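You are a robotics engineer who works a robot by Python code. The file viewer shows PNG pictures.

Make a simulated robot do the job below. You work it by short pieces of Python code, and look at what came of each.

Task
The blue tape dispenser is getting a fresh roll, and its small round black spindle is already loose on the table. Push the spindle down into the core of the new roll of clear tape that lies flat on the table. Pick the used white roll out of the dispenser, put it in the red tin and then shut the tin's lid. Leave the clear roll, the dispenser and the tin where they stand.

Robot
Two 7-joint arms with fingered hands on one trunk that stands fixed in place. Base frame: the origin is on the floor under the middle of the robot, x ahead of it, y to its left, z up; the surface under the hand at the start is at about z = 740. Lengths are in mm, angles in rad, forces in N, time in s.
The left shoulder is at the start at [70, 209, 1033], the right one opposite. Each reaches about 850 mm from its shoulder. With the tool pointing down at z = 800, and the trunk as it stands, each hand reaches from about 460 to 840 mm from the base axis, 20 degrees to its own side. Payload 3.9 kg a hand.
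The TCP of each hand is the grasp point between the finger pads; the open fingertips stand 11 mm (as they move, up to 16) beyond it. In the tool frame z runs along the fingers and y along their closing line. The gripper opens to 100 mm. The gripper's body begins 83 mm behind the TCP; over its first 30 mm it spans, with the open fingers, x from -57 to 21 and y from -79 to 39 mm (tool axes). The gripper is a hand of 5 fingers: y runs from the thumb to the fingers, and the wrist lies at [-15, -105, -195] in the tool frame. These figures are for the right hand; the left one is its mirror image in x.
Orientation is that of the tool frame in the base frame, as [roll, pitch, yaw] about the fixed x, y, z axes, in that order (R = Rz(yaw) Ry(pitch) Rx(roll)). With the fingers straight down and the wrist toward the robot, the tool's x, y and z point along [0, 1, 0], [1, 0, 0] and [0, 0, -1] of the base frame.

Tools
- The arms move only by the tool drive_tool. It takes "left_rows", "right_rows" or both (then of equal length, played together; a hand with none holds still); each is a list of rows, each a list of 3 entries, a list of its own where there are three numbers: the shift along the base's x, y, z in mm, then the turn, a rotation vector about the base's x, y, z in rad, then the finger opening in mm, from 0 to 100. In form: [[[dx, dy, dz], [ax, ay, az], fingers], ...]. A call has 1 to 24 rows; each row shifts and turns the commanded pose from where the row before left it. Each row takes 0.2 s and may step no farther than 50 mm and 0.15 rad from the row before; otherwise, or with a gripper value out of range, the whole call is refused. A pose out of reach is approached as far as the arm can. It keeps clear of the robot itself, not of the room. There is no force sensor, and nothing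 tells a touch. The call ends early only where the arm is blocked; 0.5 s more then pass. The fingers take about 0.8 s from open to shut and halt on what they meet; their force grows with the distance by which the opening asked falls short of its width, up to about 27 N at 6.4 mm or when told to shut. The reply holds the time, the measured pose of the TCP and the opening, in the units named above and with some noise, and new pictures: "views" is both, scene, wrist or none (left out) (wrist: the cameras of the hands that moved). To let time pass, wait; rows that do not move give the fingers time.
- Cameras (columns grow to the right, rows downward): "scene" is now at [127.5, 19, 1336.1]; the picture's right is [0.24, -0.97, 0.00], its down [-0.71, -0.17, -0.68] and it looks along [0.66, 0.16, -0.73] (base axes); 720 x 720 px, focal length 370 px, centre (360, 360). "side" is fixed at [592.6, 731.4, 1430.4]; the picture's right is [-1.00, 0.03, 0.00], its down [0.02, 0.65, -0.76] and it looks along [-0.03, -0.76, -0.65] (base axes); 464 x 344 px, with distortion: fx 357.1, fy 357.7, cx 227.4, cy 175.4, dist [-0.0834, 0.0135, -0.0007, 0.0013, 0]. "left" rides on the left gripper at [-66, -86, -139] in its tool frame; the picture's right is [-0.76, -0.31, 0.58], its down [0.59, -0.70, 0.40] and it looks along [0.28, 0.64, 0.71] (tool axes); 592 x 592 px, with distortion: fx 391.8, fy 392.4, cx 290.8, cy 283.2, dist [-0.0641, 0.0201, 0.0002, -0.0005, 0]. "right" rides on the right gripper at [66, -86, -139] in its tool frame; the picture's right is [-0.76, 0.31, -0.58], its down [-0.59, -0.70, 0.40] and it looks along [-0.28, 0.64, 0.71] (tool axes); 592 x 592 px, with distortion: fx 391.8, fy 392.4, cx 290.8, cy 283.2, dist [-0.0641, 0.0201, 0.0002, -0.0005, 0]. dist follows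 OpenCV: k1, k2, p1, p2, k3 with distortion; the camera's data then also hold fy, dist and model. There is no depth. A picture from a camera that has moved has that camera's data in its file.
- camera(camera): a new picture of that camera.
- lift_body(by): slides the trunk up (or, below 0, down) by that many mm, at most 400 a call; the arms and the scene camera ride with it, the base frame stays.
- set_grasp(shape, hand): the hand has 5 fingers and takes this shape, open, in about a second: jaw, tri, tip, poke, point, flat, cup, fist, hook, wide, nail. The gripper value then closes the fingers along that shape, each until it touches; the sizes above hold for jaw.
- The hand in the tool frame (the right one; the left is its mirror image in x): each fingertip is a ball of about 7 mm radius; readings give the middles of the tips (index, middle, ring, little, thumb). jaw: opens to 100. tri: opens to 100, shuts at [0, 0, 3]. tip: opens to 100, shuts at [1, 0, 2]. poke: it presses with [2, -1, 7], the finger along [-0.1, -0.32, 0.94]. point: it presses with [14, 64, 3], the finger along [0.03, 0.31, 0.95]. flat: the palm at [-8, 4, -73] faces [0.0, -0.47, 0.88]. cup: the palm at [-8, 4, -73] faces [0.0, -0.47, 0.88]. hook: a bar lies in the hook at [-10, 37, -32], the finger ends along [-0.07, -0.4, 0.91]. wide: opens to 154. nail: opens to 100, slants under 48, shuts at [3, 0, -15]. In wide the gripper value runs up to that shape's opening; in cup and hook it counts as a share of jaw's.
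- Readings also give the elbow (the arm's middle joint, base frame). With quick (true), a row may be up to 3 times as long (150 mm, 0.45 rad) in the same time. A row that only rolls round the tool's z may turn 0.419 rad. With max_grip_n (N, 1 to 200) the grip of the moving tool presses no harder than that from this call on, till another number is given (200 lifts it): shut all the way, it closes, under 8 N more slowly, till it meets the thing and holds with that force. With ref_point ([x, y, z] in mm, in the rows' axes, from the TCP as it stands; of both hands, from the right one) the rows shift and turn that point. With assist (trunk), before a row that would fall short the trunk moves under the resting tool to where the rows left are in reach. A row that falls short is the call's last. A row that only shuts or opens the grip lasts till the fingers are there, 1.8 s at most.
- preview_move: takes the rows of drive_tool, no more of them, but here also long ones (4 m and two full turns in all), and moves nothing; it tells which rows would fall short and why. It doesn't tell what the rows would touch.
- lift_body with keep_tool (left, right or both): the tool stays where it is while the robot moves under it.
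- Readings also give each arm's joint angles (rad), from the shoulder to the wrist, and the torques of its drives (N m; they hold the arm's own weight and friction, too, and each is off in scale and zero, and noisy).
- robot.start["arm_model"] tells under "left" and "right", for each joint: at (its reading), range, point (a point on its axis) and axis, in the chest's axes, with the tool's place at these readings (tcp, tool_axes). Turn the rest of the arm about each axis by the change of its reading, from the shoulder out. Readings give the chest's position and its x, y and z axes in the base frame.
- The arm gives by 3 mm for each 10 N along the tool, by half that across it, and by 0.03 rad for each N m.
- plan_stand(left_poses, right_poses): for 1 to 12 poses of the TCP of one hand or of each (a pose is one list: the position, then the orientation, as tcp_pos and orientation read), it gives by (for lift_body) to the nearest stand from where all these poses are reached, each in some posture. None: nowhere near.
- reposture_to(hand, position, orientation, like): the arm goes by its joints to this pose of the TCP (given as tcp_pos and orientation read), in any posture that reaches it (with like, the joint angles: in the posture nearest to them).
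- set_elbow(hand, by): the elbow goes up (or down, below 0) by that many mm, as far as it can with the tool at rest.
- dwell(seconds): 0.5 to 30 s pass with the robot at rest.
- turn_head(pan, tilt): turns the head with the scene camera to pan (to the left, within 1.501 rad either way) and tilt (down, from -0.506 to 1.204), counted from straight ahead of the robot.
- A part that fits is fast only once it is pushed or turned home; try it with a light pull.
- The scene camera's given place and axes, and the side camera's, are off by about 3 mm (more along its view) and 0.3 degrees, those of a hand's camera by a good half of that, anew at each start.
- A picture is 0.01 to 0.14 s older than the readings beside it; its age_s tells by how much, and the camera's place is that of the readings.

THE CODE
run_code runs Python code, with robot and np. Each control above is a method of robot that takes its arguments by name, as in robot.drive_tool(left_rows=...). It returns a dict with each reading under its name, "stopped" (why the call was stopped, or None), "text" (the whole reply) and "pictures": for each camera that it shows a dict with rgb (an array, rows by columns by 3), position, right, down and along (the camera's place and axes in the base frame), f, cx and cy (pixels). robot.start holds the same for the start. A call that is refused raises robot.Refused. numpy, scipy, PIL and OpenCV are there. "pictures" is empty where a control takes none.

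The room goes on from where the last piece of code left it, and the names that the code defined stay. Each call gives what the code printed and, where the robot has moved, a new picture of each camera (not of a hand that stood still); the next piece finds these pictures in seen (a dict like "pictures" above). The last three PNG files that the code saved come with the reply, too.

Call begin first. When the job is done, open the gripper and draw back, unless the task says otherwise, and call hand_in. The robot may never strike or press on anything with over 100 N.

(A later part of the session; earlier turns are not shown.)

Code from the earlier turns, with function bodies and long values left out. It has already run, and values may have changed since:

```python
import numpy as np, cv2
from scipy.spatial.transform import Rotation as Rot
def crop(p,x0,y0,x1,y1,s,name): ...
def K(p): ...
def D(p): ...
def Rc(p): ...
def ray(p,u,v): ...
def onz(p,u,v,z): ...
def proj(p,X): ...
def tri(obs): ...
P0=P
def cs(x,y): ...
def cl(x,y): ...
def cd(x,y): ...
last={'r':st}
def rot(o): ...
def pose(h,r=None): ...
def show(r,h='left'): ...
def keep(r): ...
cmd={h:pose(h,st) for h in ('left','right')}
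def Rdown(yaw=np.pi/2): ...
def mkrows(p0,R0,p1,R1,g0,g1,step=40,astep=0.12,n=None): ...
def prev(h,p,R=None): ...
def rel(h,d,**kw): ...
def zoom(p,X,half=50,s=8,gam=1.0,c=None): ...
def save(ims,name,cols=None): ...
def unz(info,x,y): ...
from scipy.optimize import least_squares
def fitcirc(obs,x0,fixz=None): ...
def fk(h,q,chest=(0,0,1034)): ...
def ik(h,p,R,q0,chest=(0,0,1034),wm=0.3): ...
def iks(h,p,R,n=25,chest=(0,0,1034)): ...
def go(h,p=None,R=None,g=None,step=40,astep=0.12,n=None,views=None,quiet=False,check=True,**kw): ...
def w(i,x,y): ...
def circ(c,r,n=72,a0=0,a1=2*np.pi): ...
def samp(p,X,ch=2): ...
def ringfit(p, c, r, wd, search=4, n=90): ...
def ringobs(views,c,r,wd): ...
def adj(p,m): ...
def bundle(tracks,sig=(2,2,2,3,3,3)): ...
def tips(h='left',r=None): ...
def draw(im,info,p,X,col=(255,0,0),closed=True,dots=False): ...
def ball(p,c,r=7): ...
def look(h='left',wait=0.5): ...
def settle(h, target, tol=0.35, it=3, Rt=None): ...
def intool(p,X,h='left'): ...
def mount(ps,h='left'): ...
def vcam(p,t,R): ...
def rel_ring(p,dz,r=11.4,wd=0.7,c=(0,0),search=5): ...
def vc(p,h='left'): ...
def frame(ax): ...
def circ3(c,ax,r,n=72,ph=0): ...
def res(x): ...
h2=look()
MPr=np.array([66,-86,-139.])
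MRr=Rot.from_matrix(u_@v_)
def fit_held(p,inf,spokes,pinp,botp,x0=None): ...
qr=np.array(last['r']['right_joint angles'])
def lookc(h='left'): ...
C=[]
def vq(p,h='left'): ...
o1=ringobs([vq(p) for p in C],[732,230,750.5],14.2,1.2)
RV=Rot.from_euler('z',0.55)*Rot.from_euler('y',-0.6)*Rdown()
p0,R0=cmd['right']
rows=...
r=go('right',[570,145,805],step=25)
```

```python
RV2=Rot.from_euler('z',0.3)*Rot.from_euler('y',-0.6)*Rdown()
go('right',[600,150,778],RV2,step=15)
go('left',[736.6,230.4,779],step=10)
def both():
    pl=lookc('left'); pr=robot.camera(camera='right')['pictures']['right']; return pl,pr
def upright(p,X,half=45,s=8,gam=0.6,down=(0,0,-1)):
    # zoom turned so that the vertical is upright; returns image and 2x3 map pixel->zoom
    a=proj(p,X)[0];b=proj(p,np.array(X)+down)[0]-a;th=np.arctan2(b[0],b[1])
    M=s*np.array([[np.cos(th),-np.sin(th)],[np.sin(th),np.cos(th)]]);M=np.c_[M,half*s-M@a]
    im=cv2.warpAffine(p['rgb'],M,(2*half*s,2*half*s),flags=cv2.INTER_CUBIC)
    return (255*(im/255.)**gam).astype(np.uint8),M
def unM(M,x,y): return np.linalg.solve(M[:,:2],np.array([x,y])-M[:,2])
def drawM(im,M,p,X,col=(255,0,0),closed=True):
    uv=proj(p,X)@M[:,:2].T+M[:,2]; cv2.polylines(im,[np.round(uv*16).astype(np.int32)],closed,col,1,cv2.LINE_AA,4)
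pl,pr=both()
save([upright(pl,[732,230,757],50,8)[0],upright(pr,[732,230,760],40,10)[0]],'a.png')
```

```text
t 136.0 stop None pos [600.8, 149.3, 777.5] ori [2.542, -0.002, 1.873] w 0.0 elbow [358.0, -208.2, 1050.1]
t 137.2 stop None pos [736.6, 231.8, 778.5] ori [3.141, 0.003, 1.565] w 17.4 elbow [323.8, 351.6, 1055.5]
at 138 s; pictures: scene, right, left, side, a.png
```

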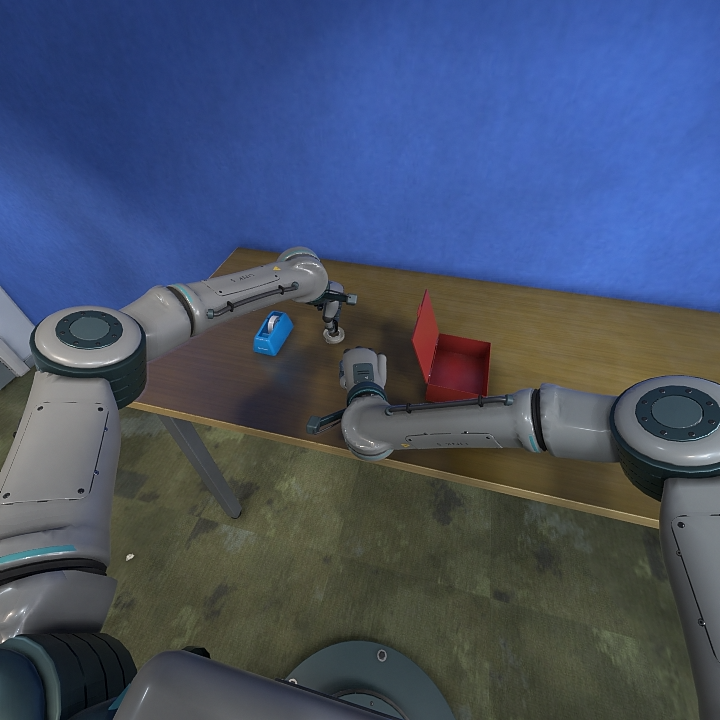

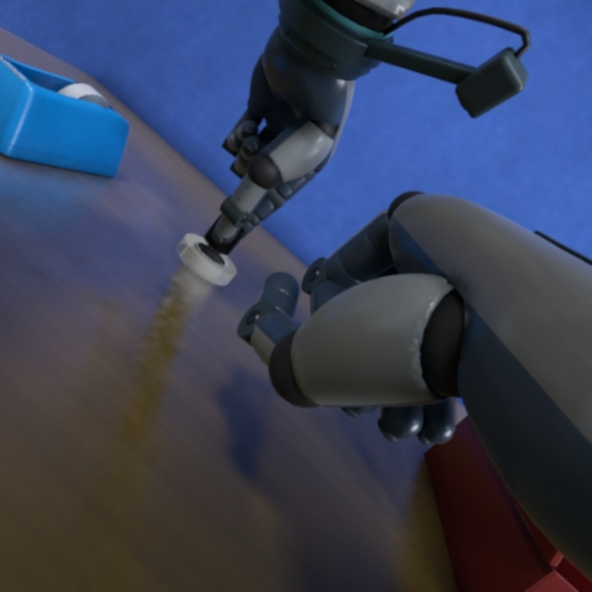

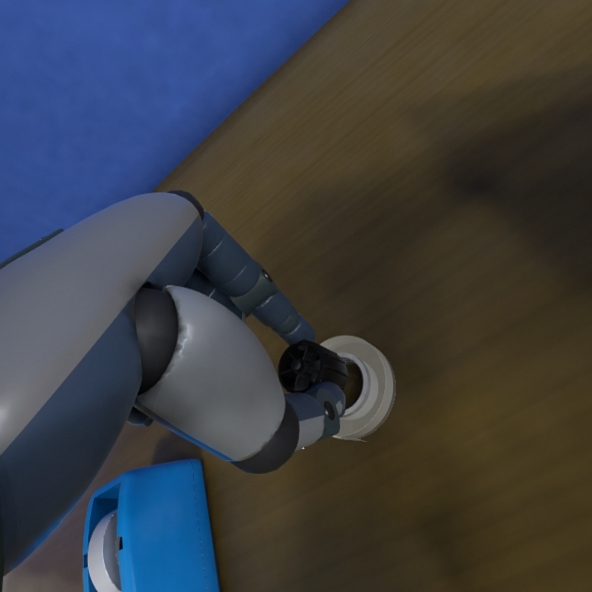

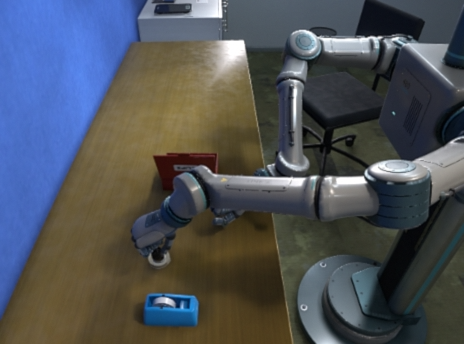

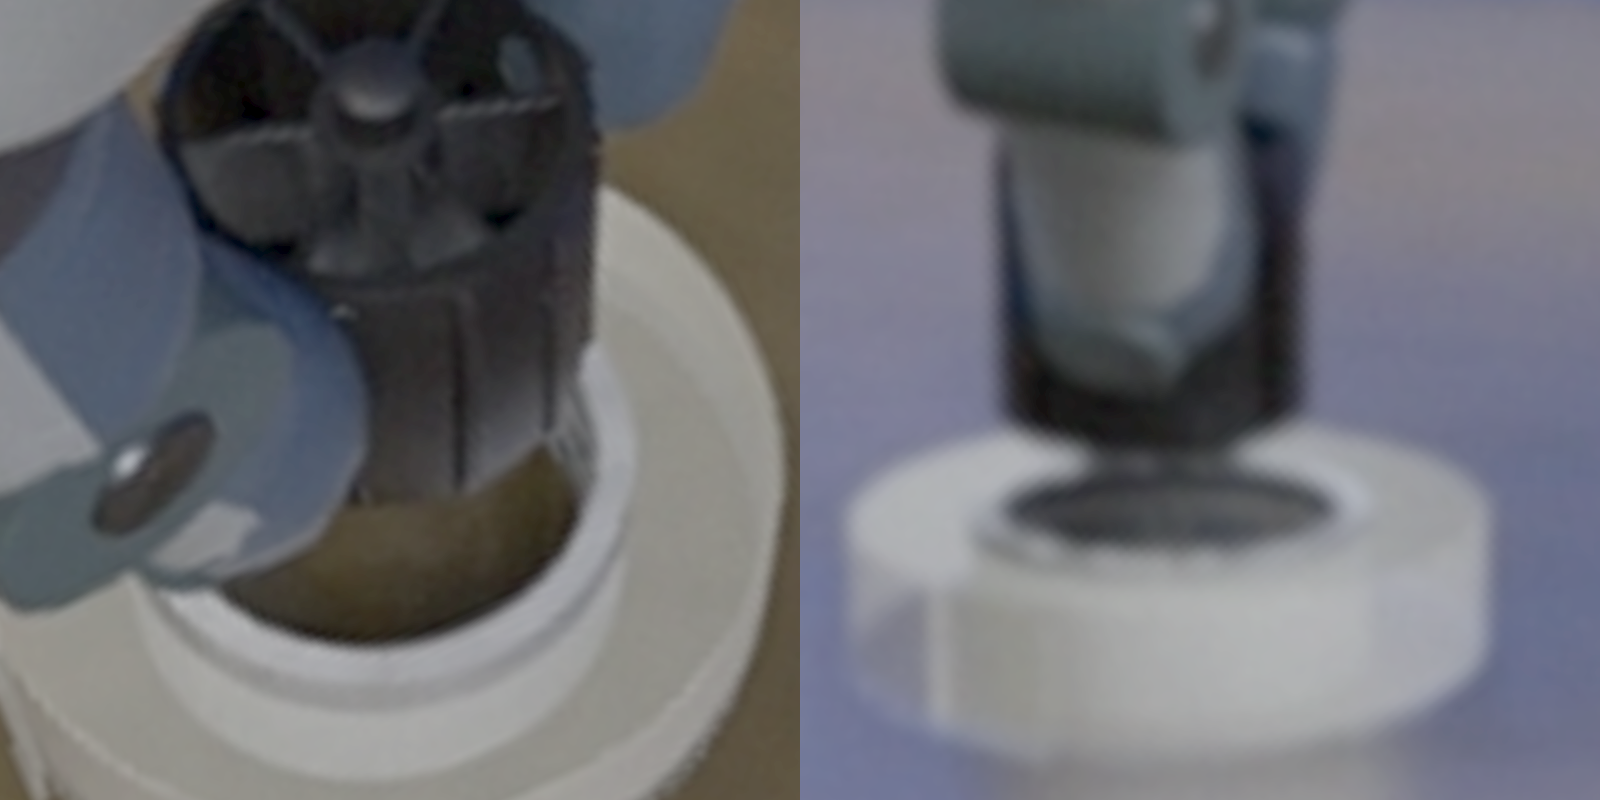

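```python
rel('left',[-1.7,-1.4,-4],n=3)
def chk(ztop=753.2):
    pl,pr=both()
    q=vcam(pl,pl['cmd'][0],Rdown()); t=pl['cmd'][0]
    a,M=upright(q,[730.5,229,757],50,8)
    drawM(a,M,q,circ3(t+[-5.2,-0.75,3.7],[0,0,1],11.6),(0,255,0))
    drawM(a,M,q,circ3(t+[-4.8,-0.7,-17.0],[0,0,1],12),(0,255,0))
    drawM(a,M,q,circ([t[0]-4.8,t[1]-0.7,ztop],12.8),(255,0,0));drawM(a,M,q,circ([t[0]-4.8,t[1]-0.7,ztop],15.45),(255,0,0))
    b,M2=upright(pr,[732,230,760],40,10)
    save([a,b],'a.png'); return pl,pr
pl,pr=chk()
```

```text
t 138.5 stop None pos [734.5, 228.1, 775.7] ori [3.141, 0.003, 1.565] w 19.1 elbow [323.8, 351.6, 1055.5]
at 139 s; pictures: scene, left, side, a.png
```

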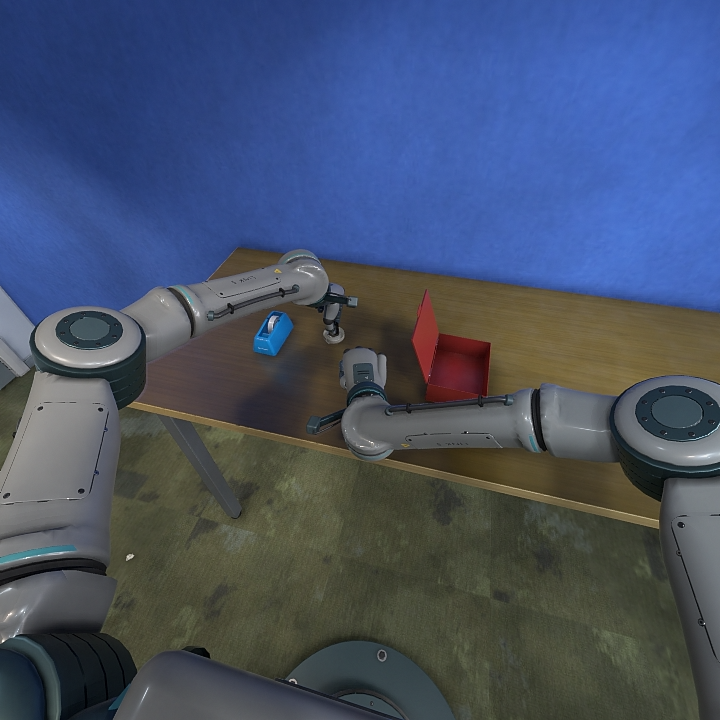

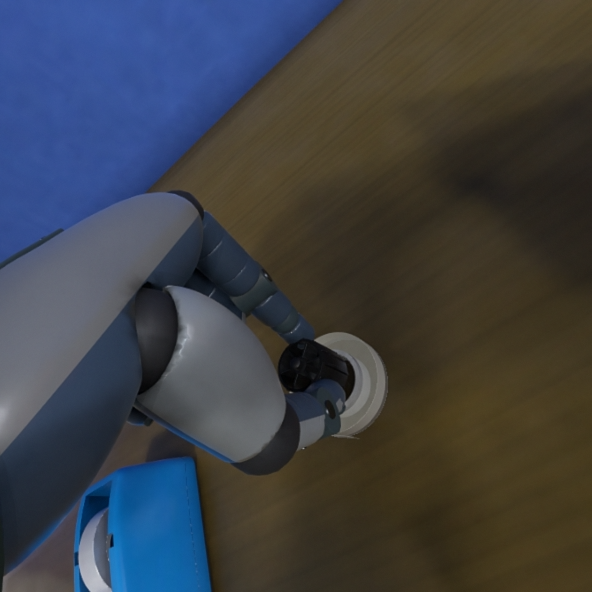

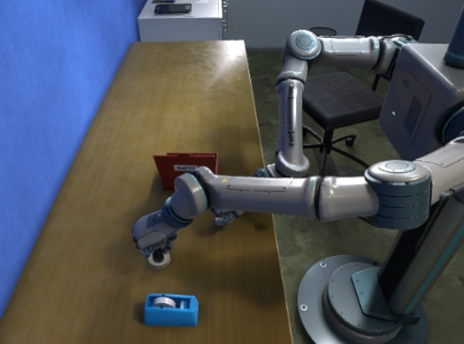

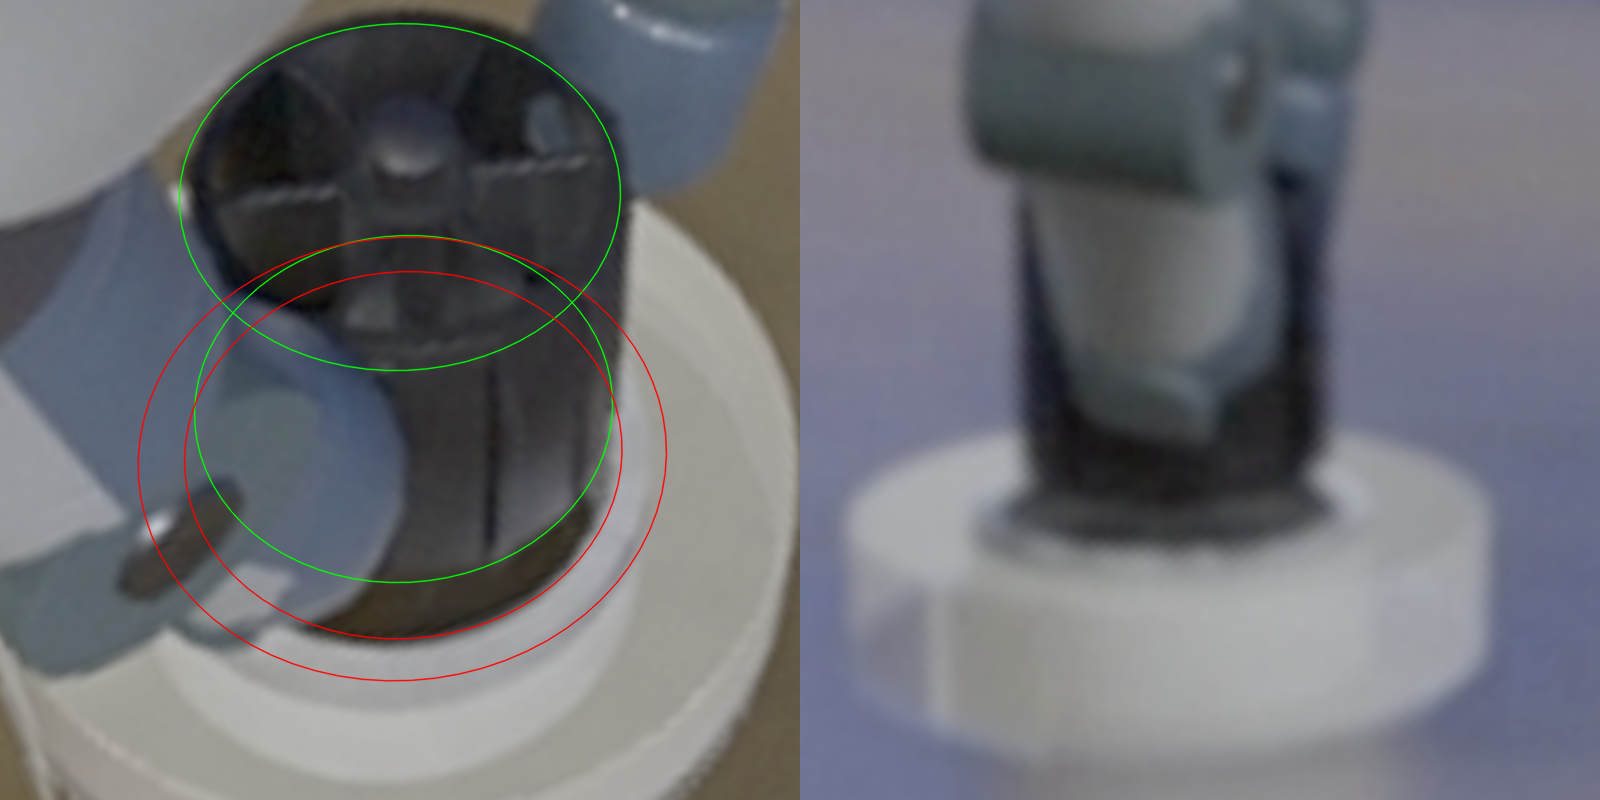

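```python
rel('left',[-1.2,0.65,-2],n=2)
pl,pr=chk()
```

```text
t 139.6 stop None pos [733.2, 229.1, 773.2] ori [3.141, 0.003, 1.567] w 19.1 elbow [320.0, 350.9, 1055.1]
at 140 s; pictures: scene, side, a.png
```

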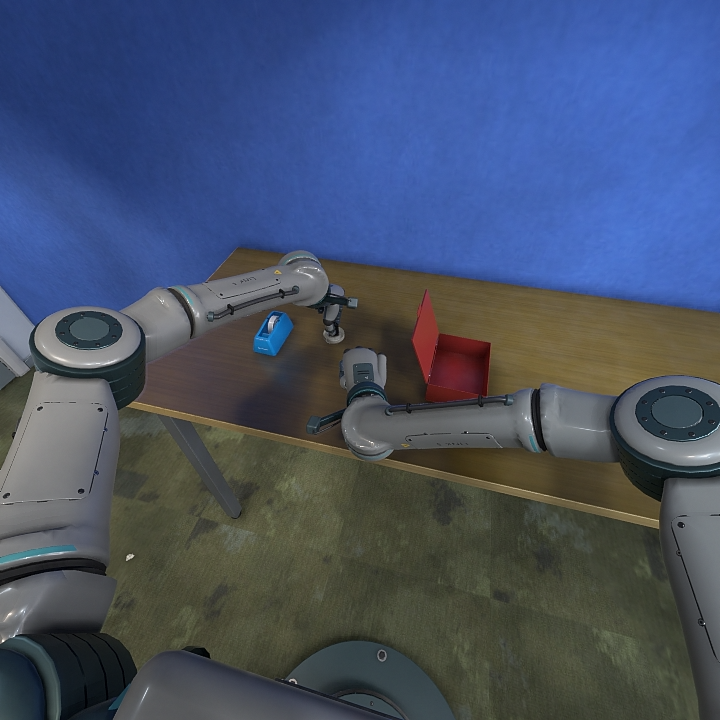

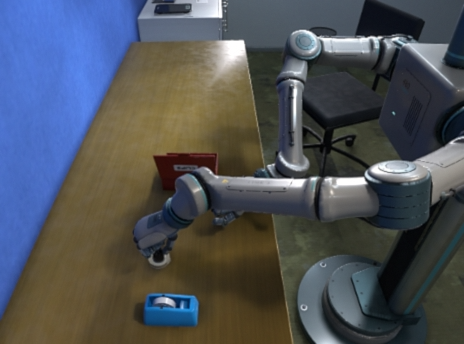

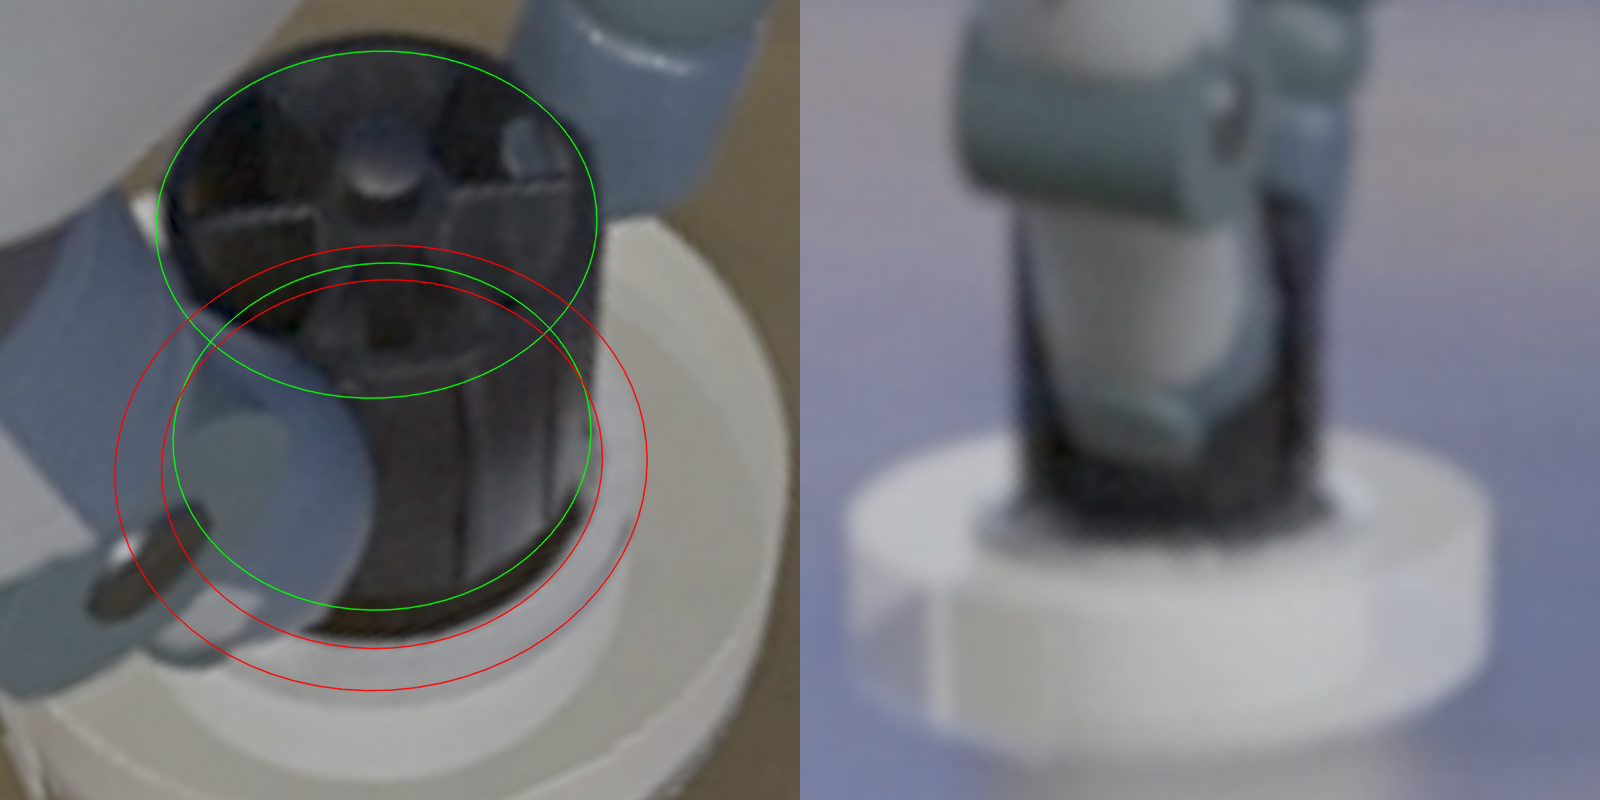

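```python
rel('left',[-0.4,0.2,-0.5],n=1)
rel('left',[0,0,-6],n=6)
pl,pr=chk(); print(last['r']['left_fingertips'],last['r']['left_joint torques'])
```

```text
t 140.5 stop None pos [733.6, 231.1, 773.4] ori [3.141, 0.003, 1.565] w 19.1 elbow [320.0, 350.9, 1055.1]
t 142.2 stop None pos [733.5, 230.3, 767.3] ori [3.141, 0.003, 1.565] w 19.1 elbow [322.3, 351.5, 1053.2]
[[-1.3, 15.2, 3.2], [8.3, -16.1, -48.9], [22.1, -18.6, -56.1], [32.6, -16.7, -63.1], [-1.4, -18.5, 2.9]] [17.72, -2.27, 6.87, -2.67, -0.22, 0.47, -0.07]
at 143 s; pictures: scene, left, side, a.png
```

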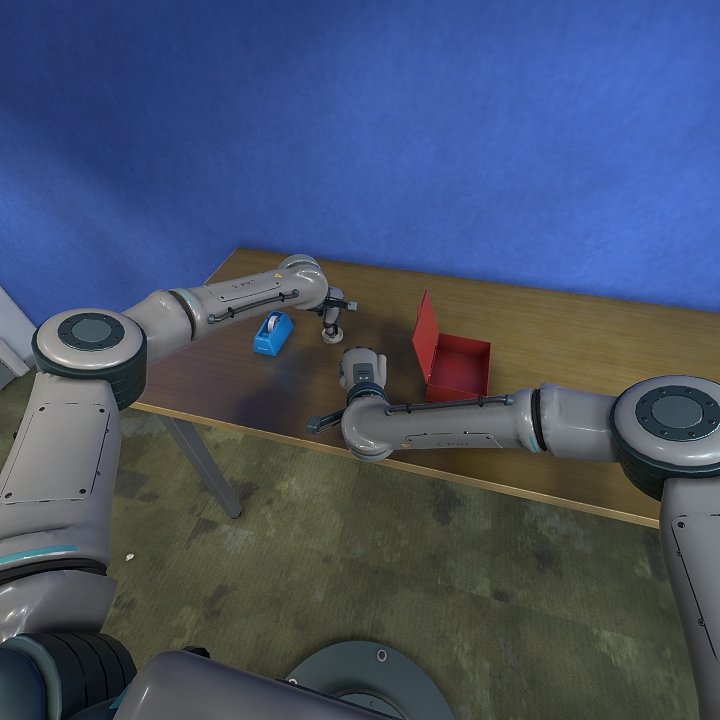

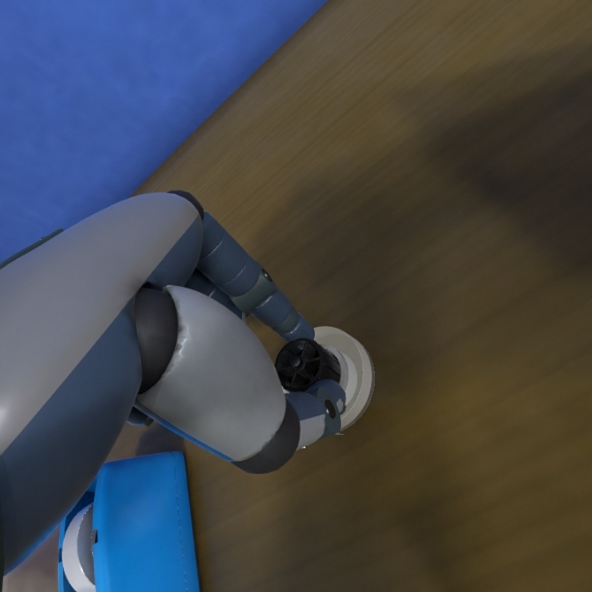

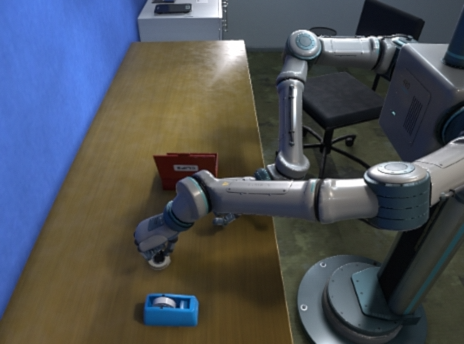

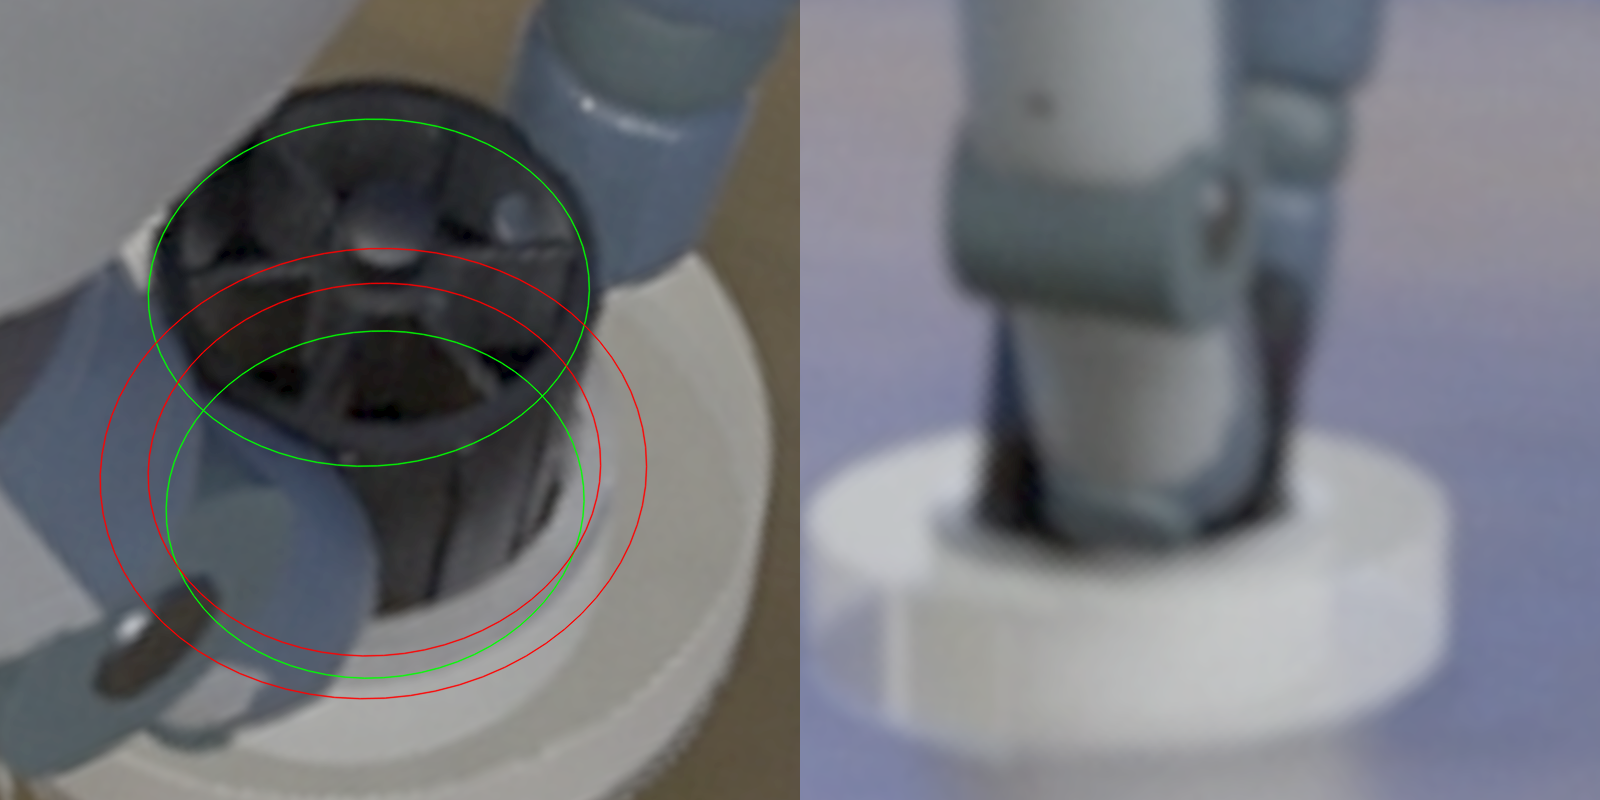

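```python
ih=zoom(pl,None,45,10,0.45,c=(315,367)); save([ih[0]],'a.png'); ih=ih[1]
print(cmd['left'][0])
```

```text
[733.3  229.85 766.5 ]
at 143 s; pictures: a.png
```

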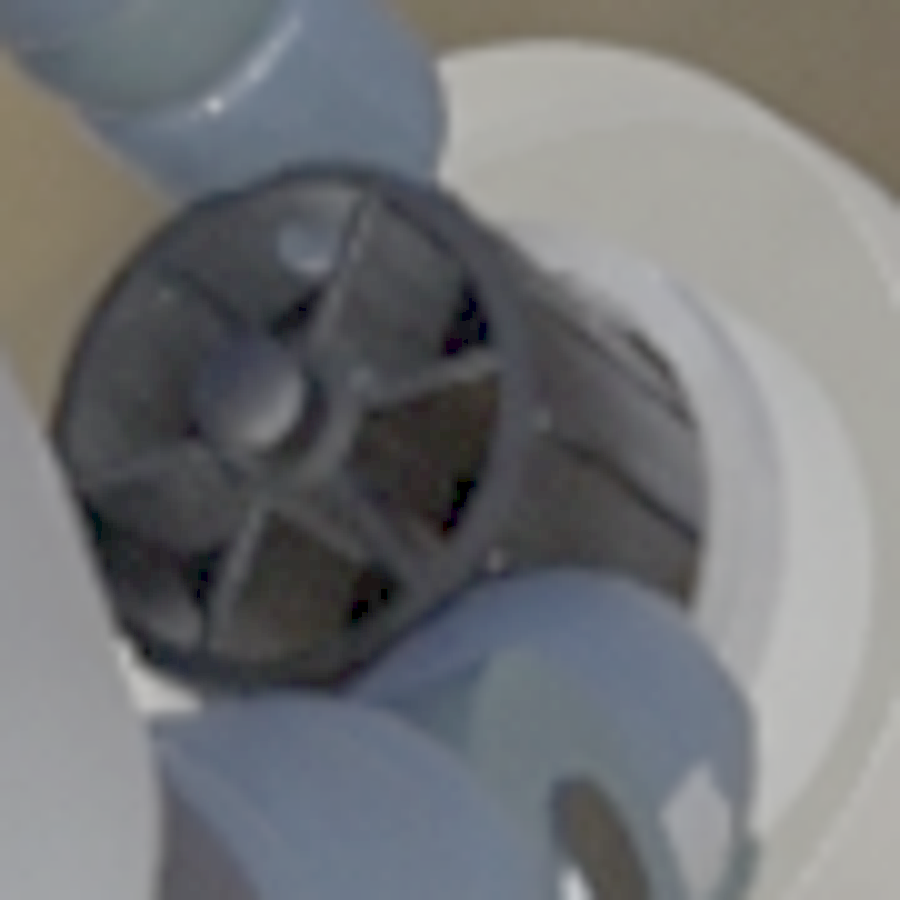

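```python
def fit2(p,inf,spokes,pinp,ribs):
    q=vcam(p,[0,0,0],Rdown())
    def res(x):
        c=x[:3];ax=np.array([x[3],x[4],1.]);ax/=np.linalg.norm(ax);o=[]
        o+=list((proj(q,circ3(c,ax,10.21,6,x[5])[::-1])-[unz(inf,*s) for s in spokes]).ravel())
        o+=list(proj(q,c+ax*3.19)[0]-unz(inf,*pinp))
        for k,rb in enumerate(ribs):
            a=circ3(c,ax,12,1,x[6+k])[0]; u=proj(q,[a,a-ax*20]); d=u[1]-u[0]; d/=np.linalg.norm(d)
            for s in rb:
                e=np.array(unz(inf,*s))-u[0]; o.append(2*(e[0]*d[1]-e[1]*d[0]))
        return np.array(o)
    s=least_squares(res,np.r_[-5,-1,4,0,0,1.34,[-2.3]*len(ribs)]); return s.x,s.cost
a=fit2(h2,ih,[(183,285),(384,215),(507,372),(441,600),(243,688),(116,524)],(260,426),[[(575,447),(780,538)]])
b=fit2(pl,ih,[(165,272),(373,195),(500,362),(428,585),(212,650),(85,487)],(248,392),[[(580,452),(697,540)]])
print(a,np.degrees(a[0][3:5]));print(b,np.degrees(b[0][3:5]))
```

```text
(array([-6.25, -1.58,  5.42, -0.01,  0.01,  1.33, -2.11]), np.float64(1.8547917070156974)) [-0.39  0.83]
(array([-3.94, -0.48,  4.01, -0.01, -0.13,  1.33, -2.12]), np.float64(1.3824820469845904)) [-0.46 -7.29]
at 143 s; pictures: none, as the robot has not moved
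```

```python
go('left',g=0,n=1,max_grip_n=20)
piv=np.array([729,238,751.]); Q=Rot.from_rotvec([-0.125,0,0])
go('left',piv+Q.apply(cmd['left'][0]-piv),Q*cmd['left'][1],n=6)
def chk2():
    pl,pr=both()
    q=vcam(pl,*pl['cmd'])
    save([upright(q,[730.5,231,757],50,8)[0],upright(pr,[732,231,760],40,10)[0]],'a.png')
    print(last['r']['left_width'],last['r']['left_fingertips'][::4],last['r']['left_joint torques'],cmd['left'][0]); return pl,pr
pl,pr=chk2()
```

```text
t 143.4 stop None pos [733.5, 230.0, 767.2] ori [3.141, 0.003, 1.565] w 4.9 elbow [322.3, 351.5, 1053.2]
t 145.1 stop None pos [733.8, 233.4, 768.0] ori [-3.14, 0.123, 1.569] w 0.0 elbow [313.9, 363.0, 1046.2]
0.0 [[-3.4, -0.5, -1.6], [1.3, -7.8, 3.1]] [18.19, -2.2, 7.19, -2.35, -0.15, 0.59, -0.08] [733.3  231.85 767.4 ]
at 146 s; pictures: scene, left, side, a.png
```

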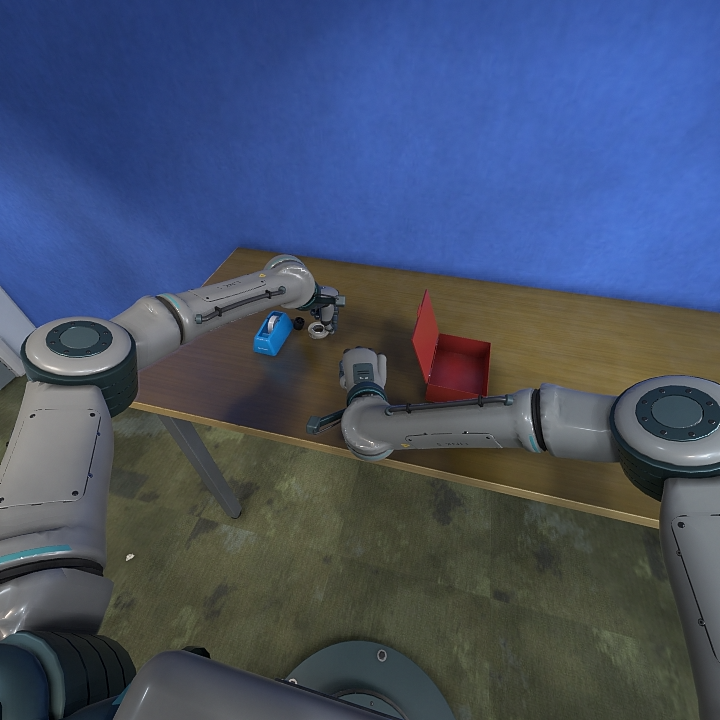

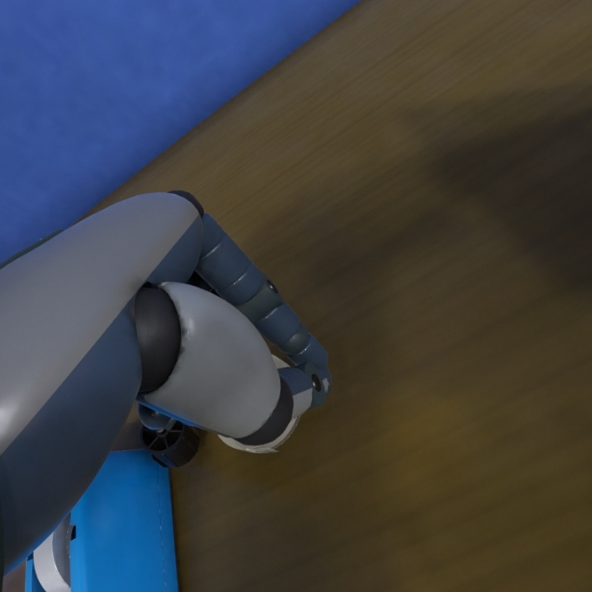

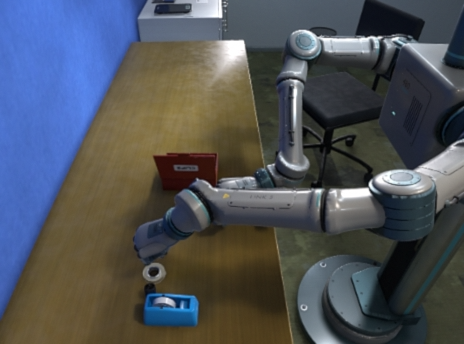

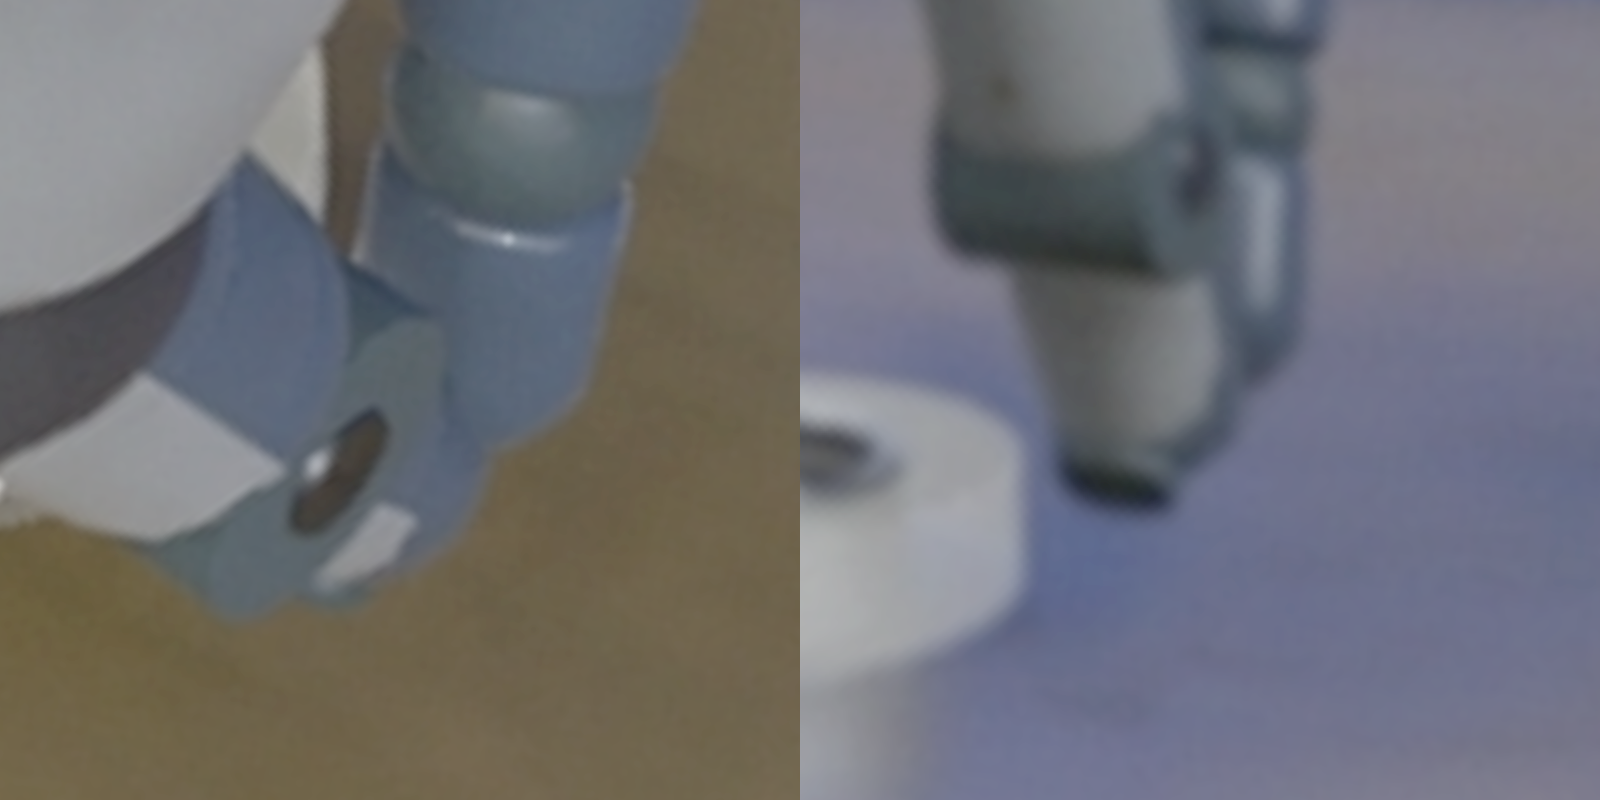

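```python
rel('left',[0,-3,30],n=4)
go('left',[735,260,850],Rdown(),g=100,max_grip_n=6)
go('left',[740,290,830]); E=[lookc()]
go('left',[690,280,830]); E.append(lookc())
go('left',[775,325,825]); E.append(lookc())
pr=robot.camera(camera='right')['pictures']['right']
save([zoom(p,[748,290,752],100,3,0.6)[0] for p in E],'a.png')
save([upright(pr,[748,290,755],70,7)[0]],'b.png')
```

```text
t 147.2 stop None pos [733.9, 228.8, 796.9] ori [3.141, 0.123, 1.569] w 0.0 elbow [312.9, 367.2, 1054.5]
t 148.2 stop None pos [734.9, 258.3, 849.2] ori [-3.137, 0.002, 1.569] w 77.5 elbow [309.5, 368.9, 1082.7]
t 149.1 stop None pos [738.2, 289.1, 828.6] ori [3.14, 0.0, 1.57] w 100.0 elbow [306.0, 370.8, 1065.4]
t 150.4 stop None pos [689.6, 280.3, 828.7] ori [3.141, -0.001, 1.572] w 100.0 elbow [275.7, 411.7, 1080.6]
t 151.9 stop None pos [775.1, 324.9, 824.5] ori [-3.14, 0.003, 1.569] w 100.0 elbow [331.9, 332.3, 1046.9]
at 152 s; pictures: scene, left, side, a.png, b.png
```

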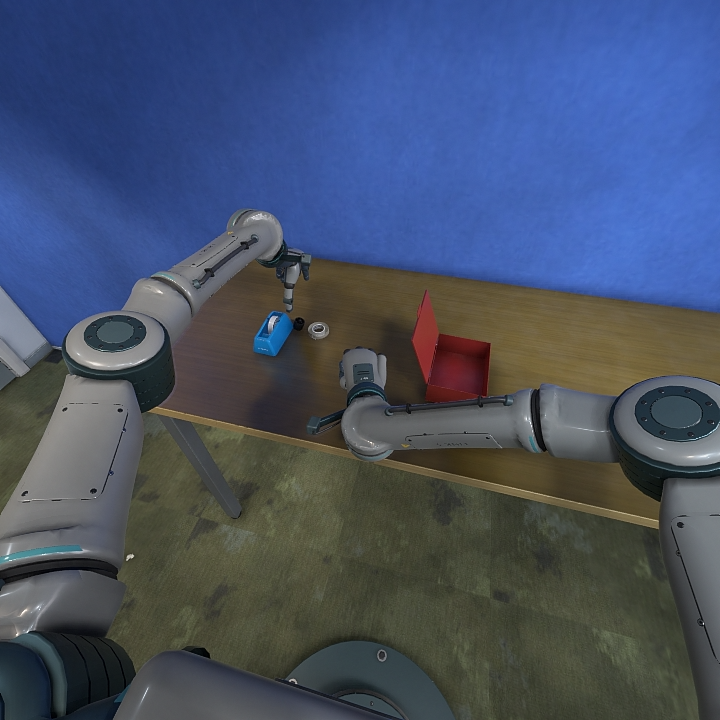

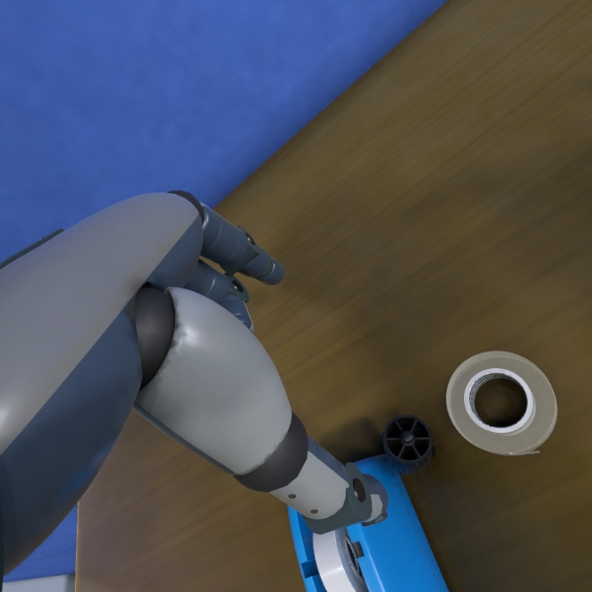

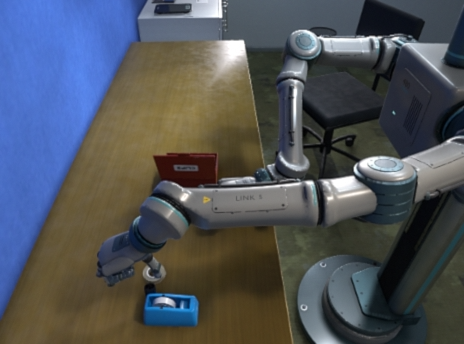

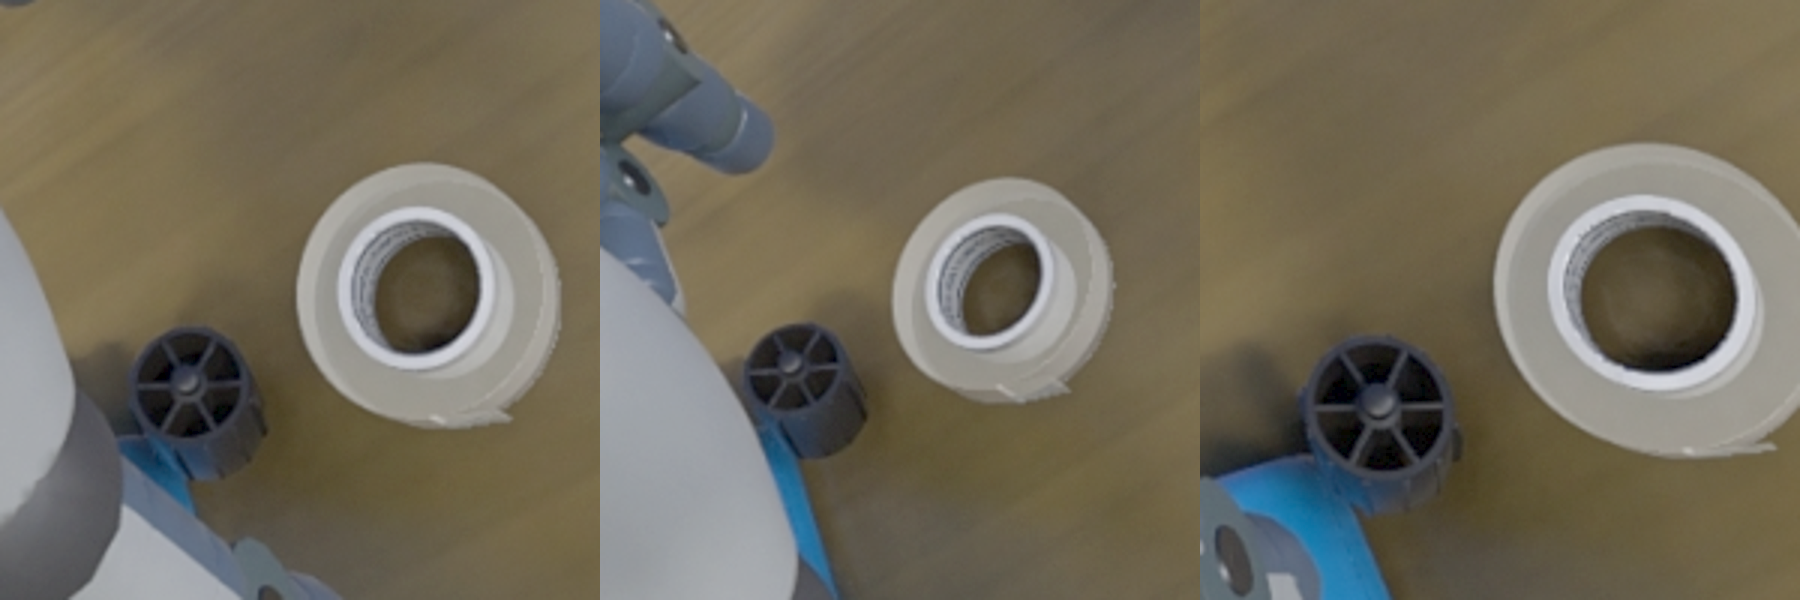

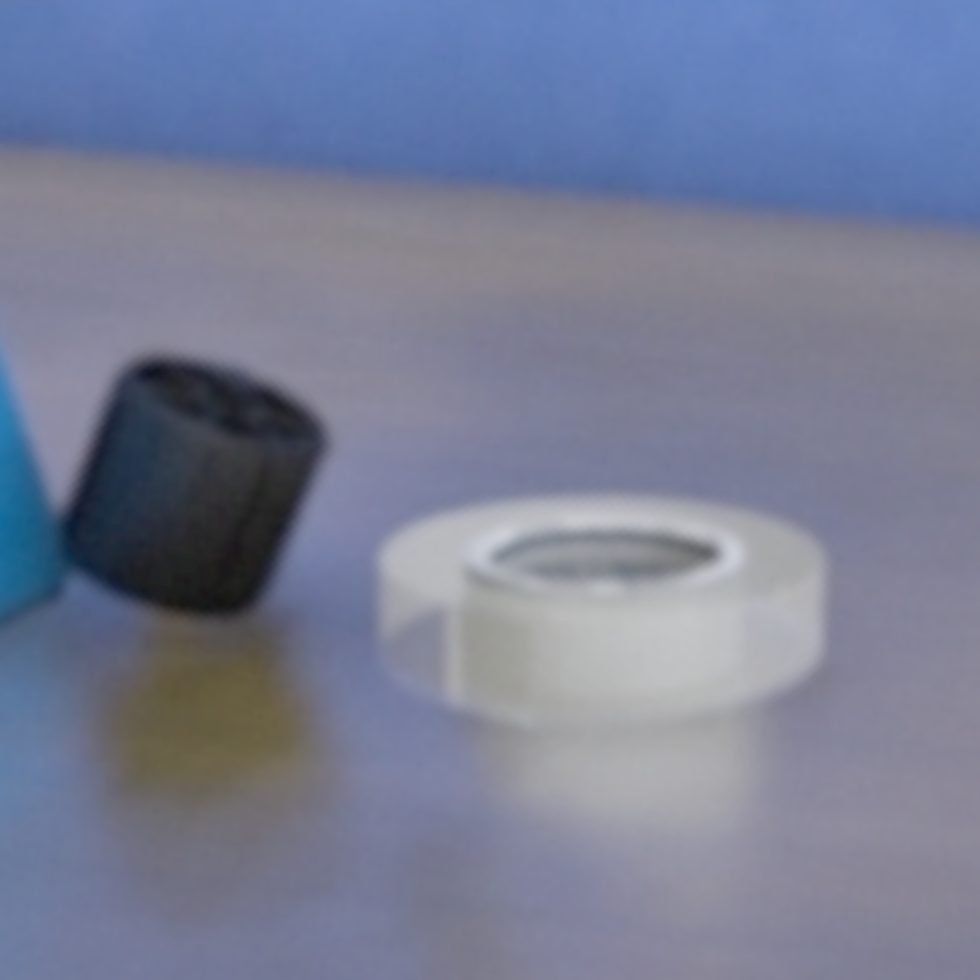

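```python
MP=np.array([-64,-83.9,-139.2])
def vq(p,h='left'):
    t,R=pose(h,p['rd']); return vcam(p,(2*p['cmd'][0]+t)/3,R)
Eq=[vq(p) for p in E]
o1=ringobs(Eq,[745,268,753],14.2,1.2); print(tri(o1))
iE=[zoom(p,[752,312,758],35,8,0.5) for p in Eq]; save([i[0] for i in iE],'a.png'); iE=[i[1] for i in iE]
# did the dispenser move? compare scene pictures
save([zoom(P0['scene'],[700,365,765],35,8)[0],zoom(seen['scene'],[700,365,765],35,8)[0]],'b.png')
```

```text
[740.  271.2 753. ] 79.9
[740.45 271.15 753.  ] 80.0
[740.55 271.35 753.  ] 80.0
(array([740.5, 271.3, 752.6]), [0.3, 0.2, 0.2])
at 152 s; pictures: a.png, b.png
```

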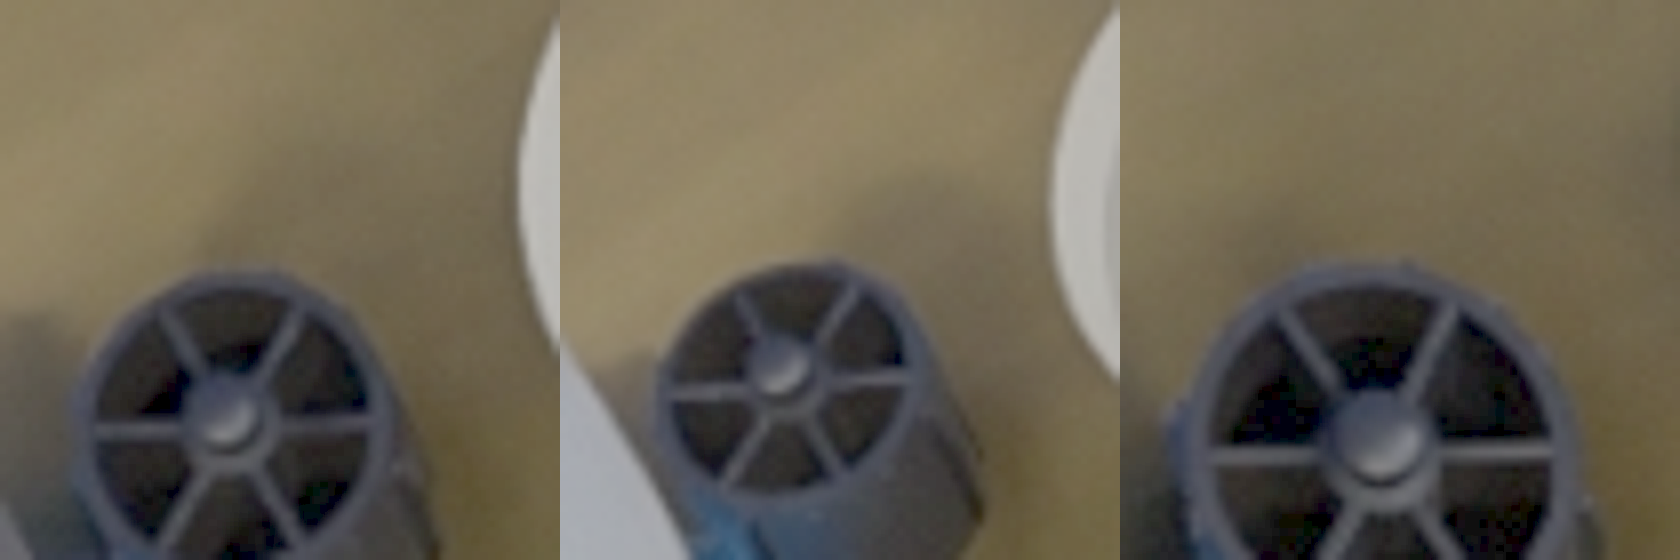

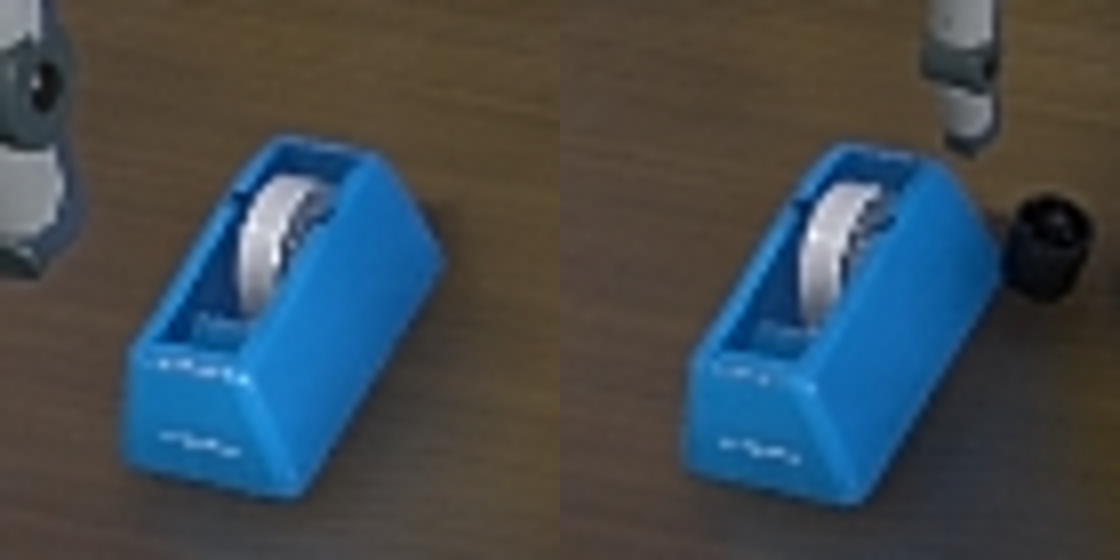

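```python
go('left',[741.5,272,800],g=72)
go('left',[741.5,272,754],step=10)
pl,pr=both(); print(last['r']['left_fingertips'])
save([upright(vq(pl),[740,271,750],80,5)[0],upright(pr,[740,271,755],50,8)[0]],'a.png')
```

```text
t 153.2 stop None pos [740.9, 271.9, 799.0] ori [3.138, -0.003, 1.572] w 76.2 elbow [311.4, 365.8, 1060.0]
t 154.6 stop None pos [741.1, 271.2, 752.6] ori [-3.141, -0.001, 1.571] w 72.4 elbow [317.5, 358.5, 1040.2]
[[0.4, 42.7, 2.6], [8.5, -12.4, -31.9], [24.3, -16.8, -41.6], [32.6, -16.3, -49.1], [0.2, -44.3, 3.4]]
at 155 s; pictures: scene, left, side, a.png
```

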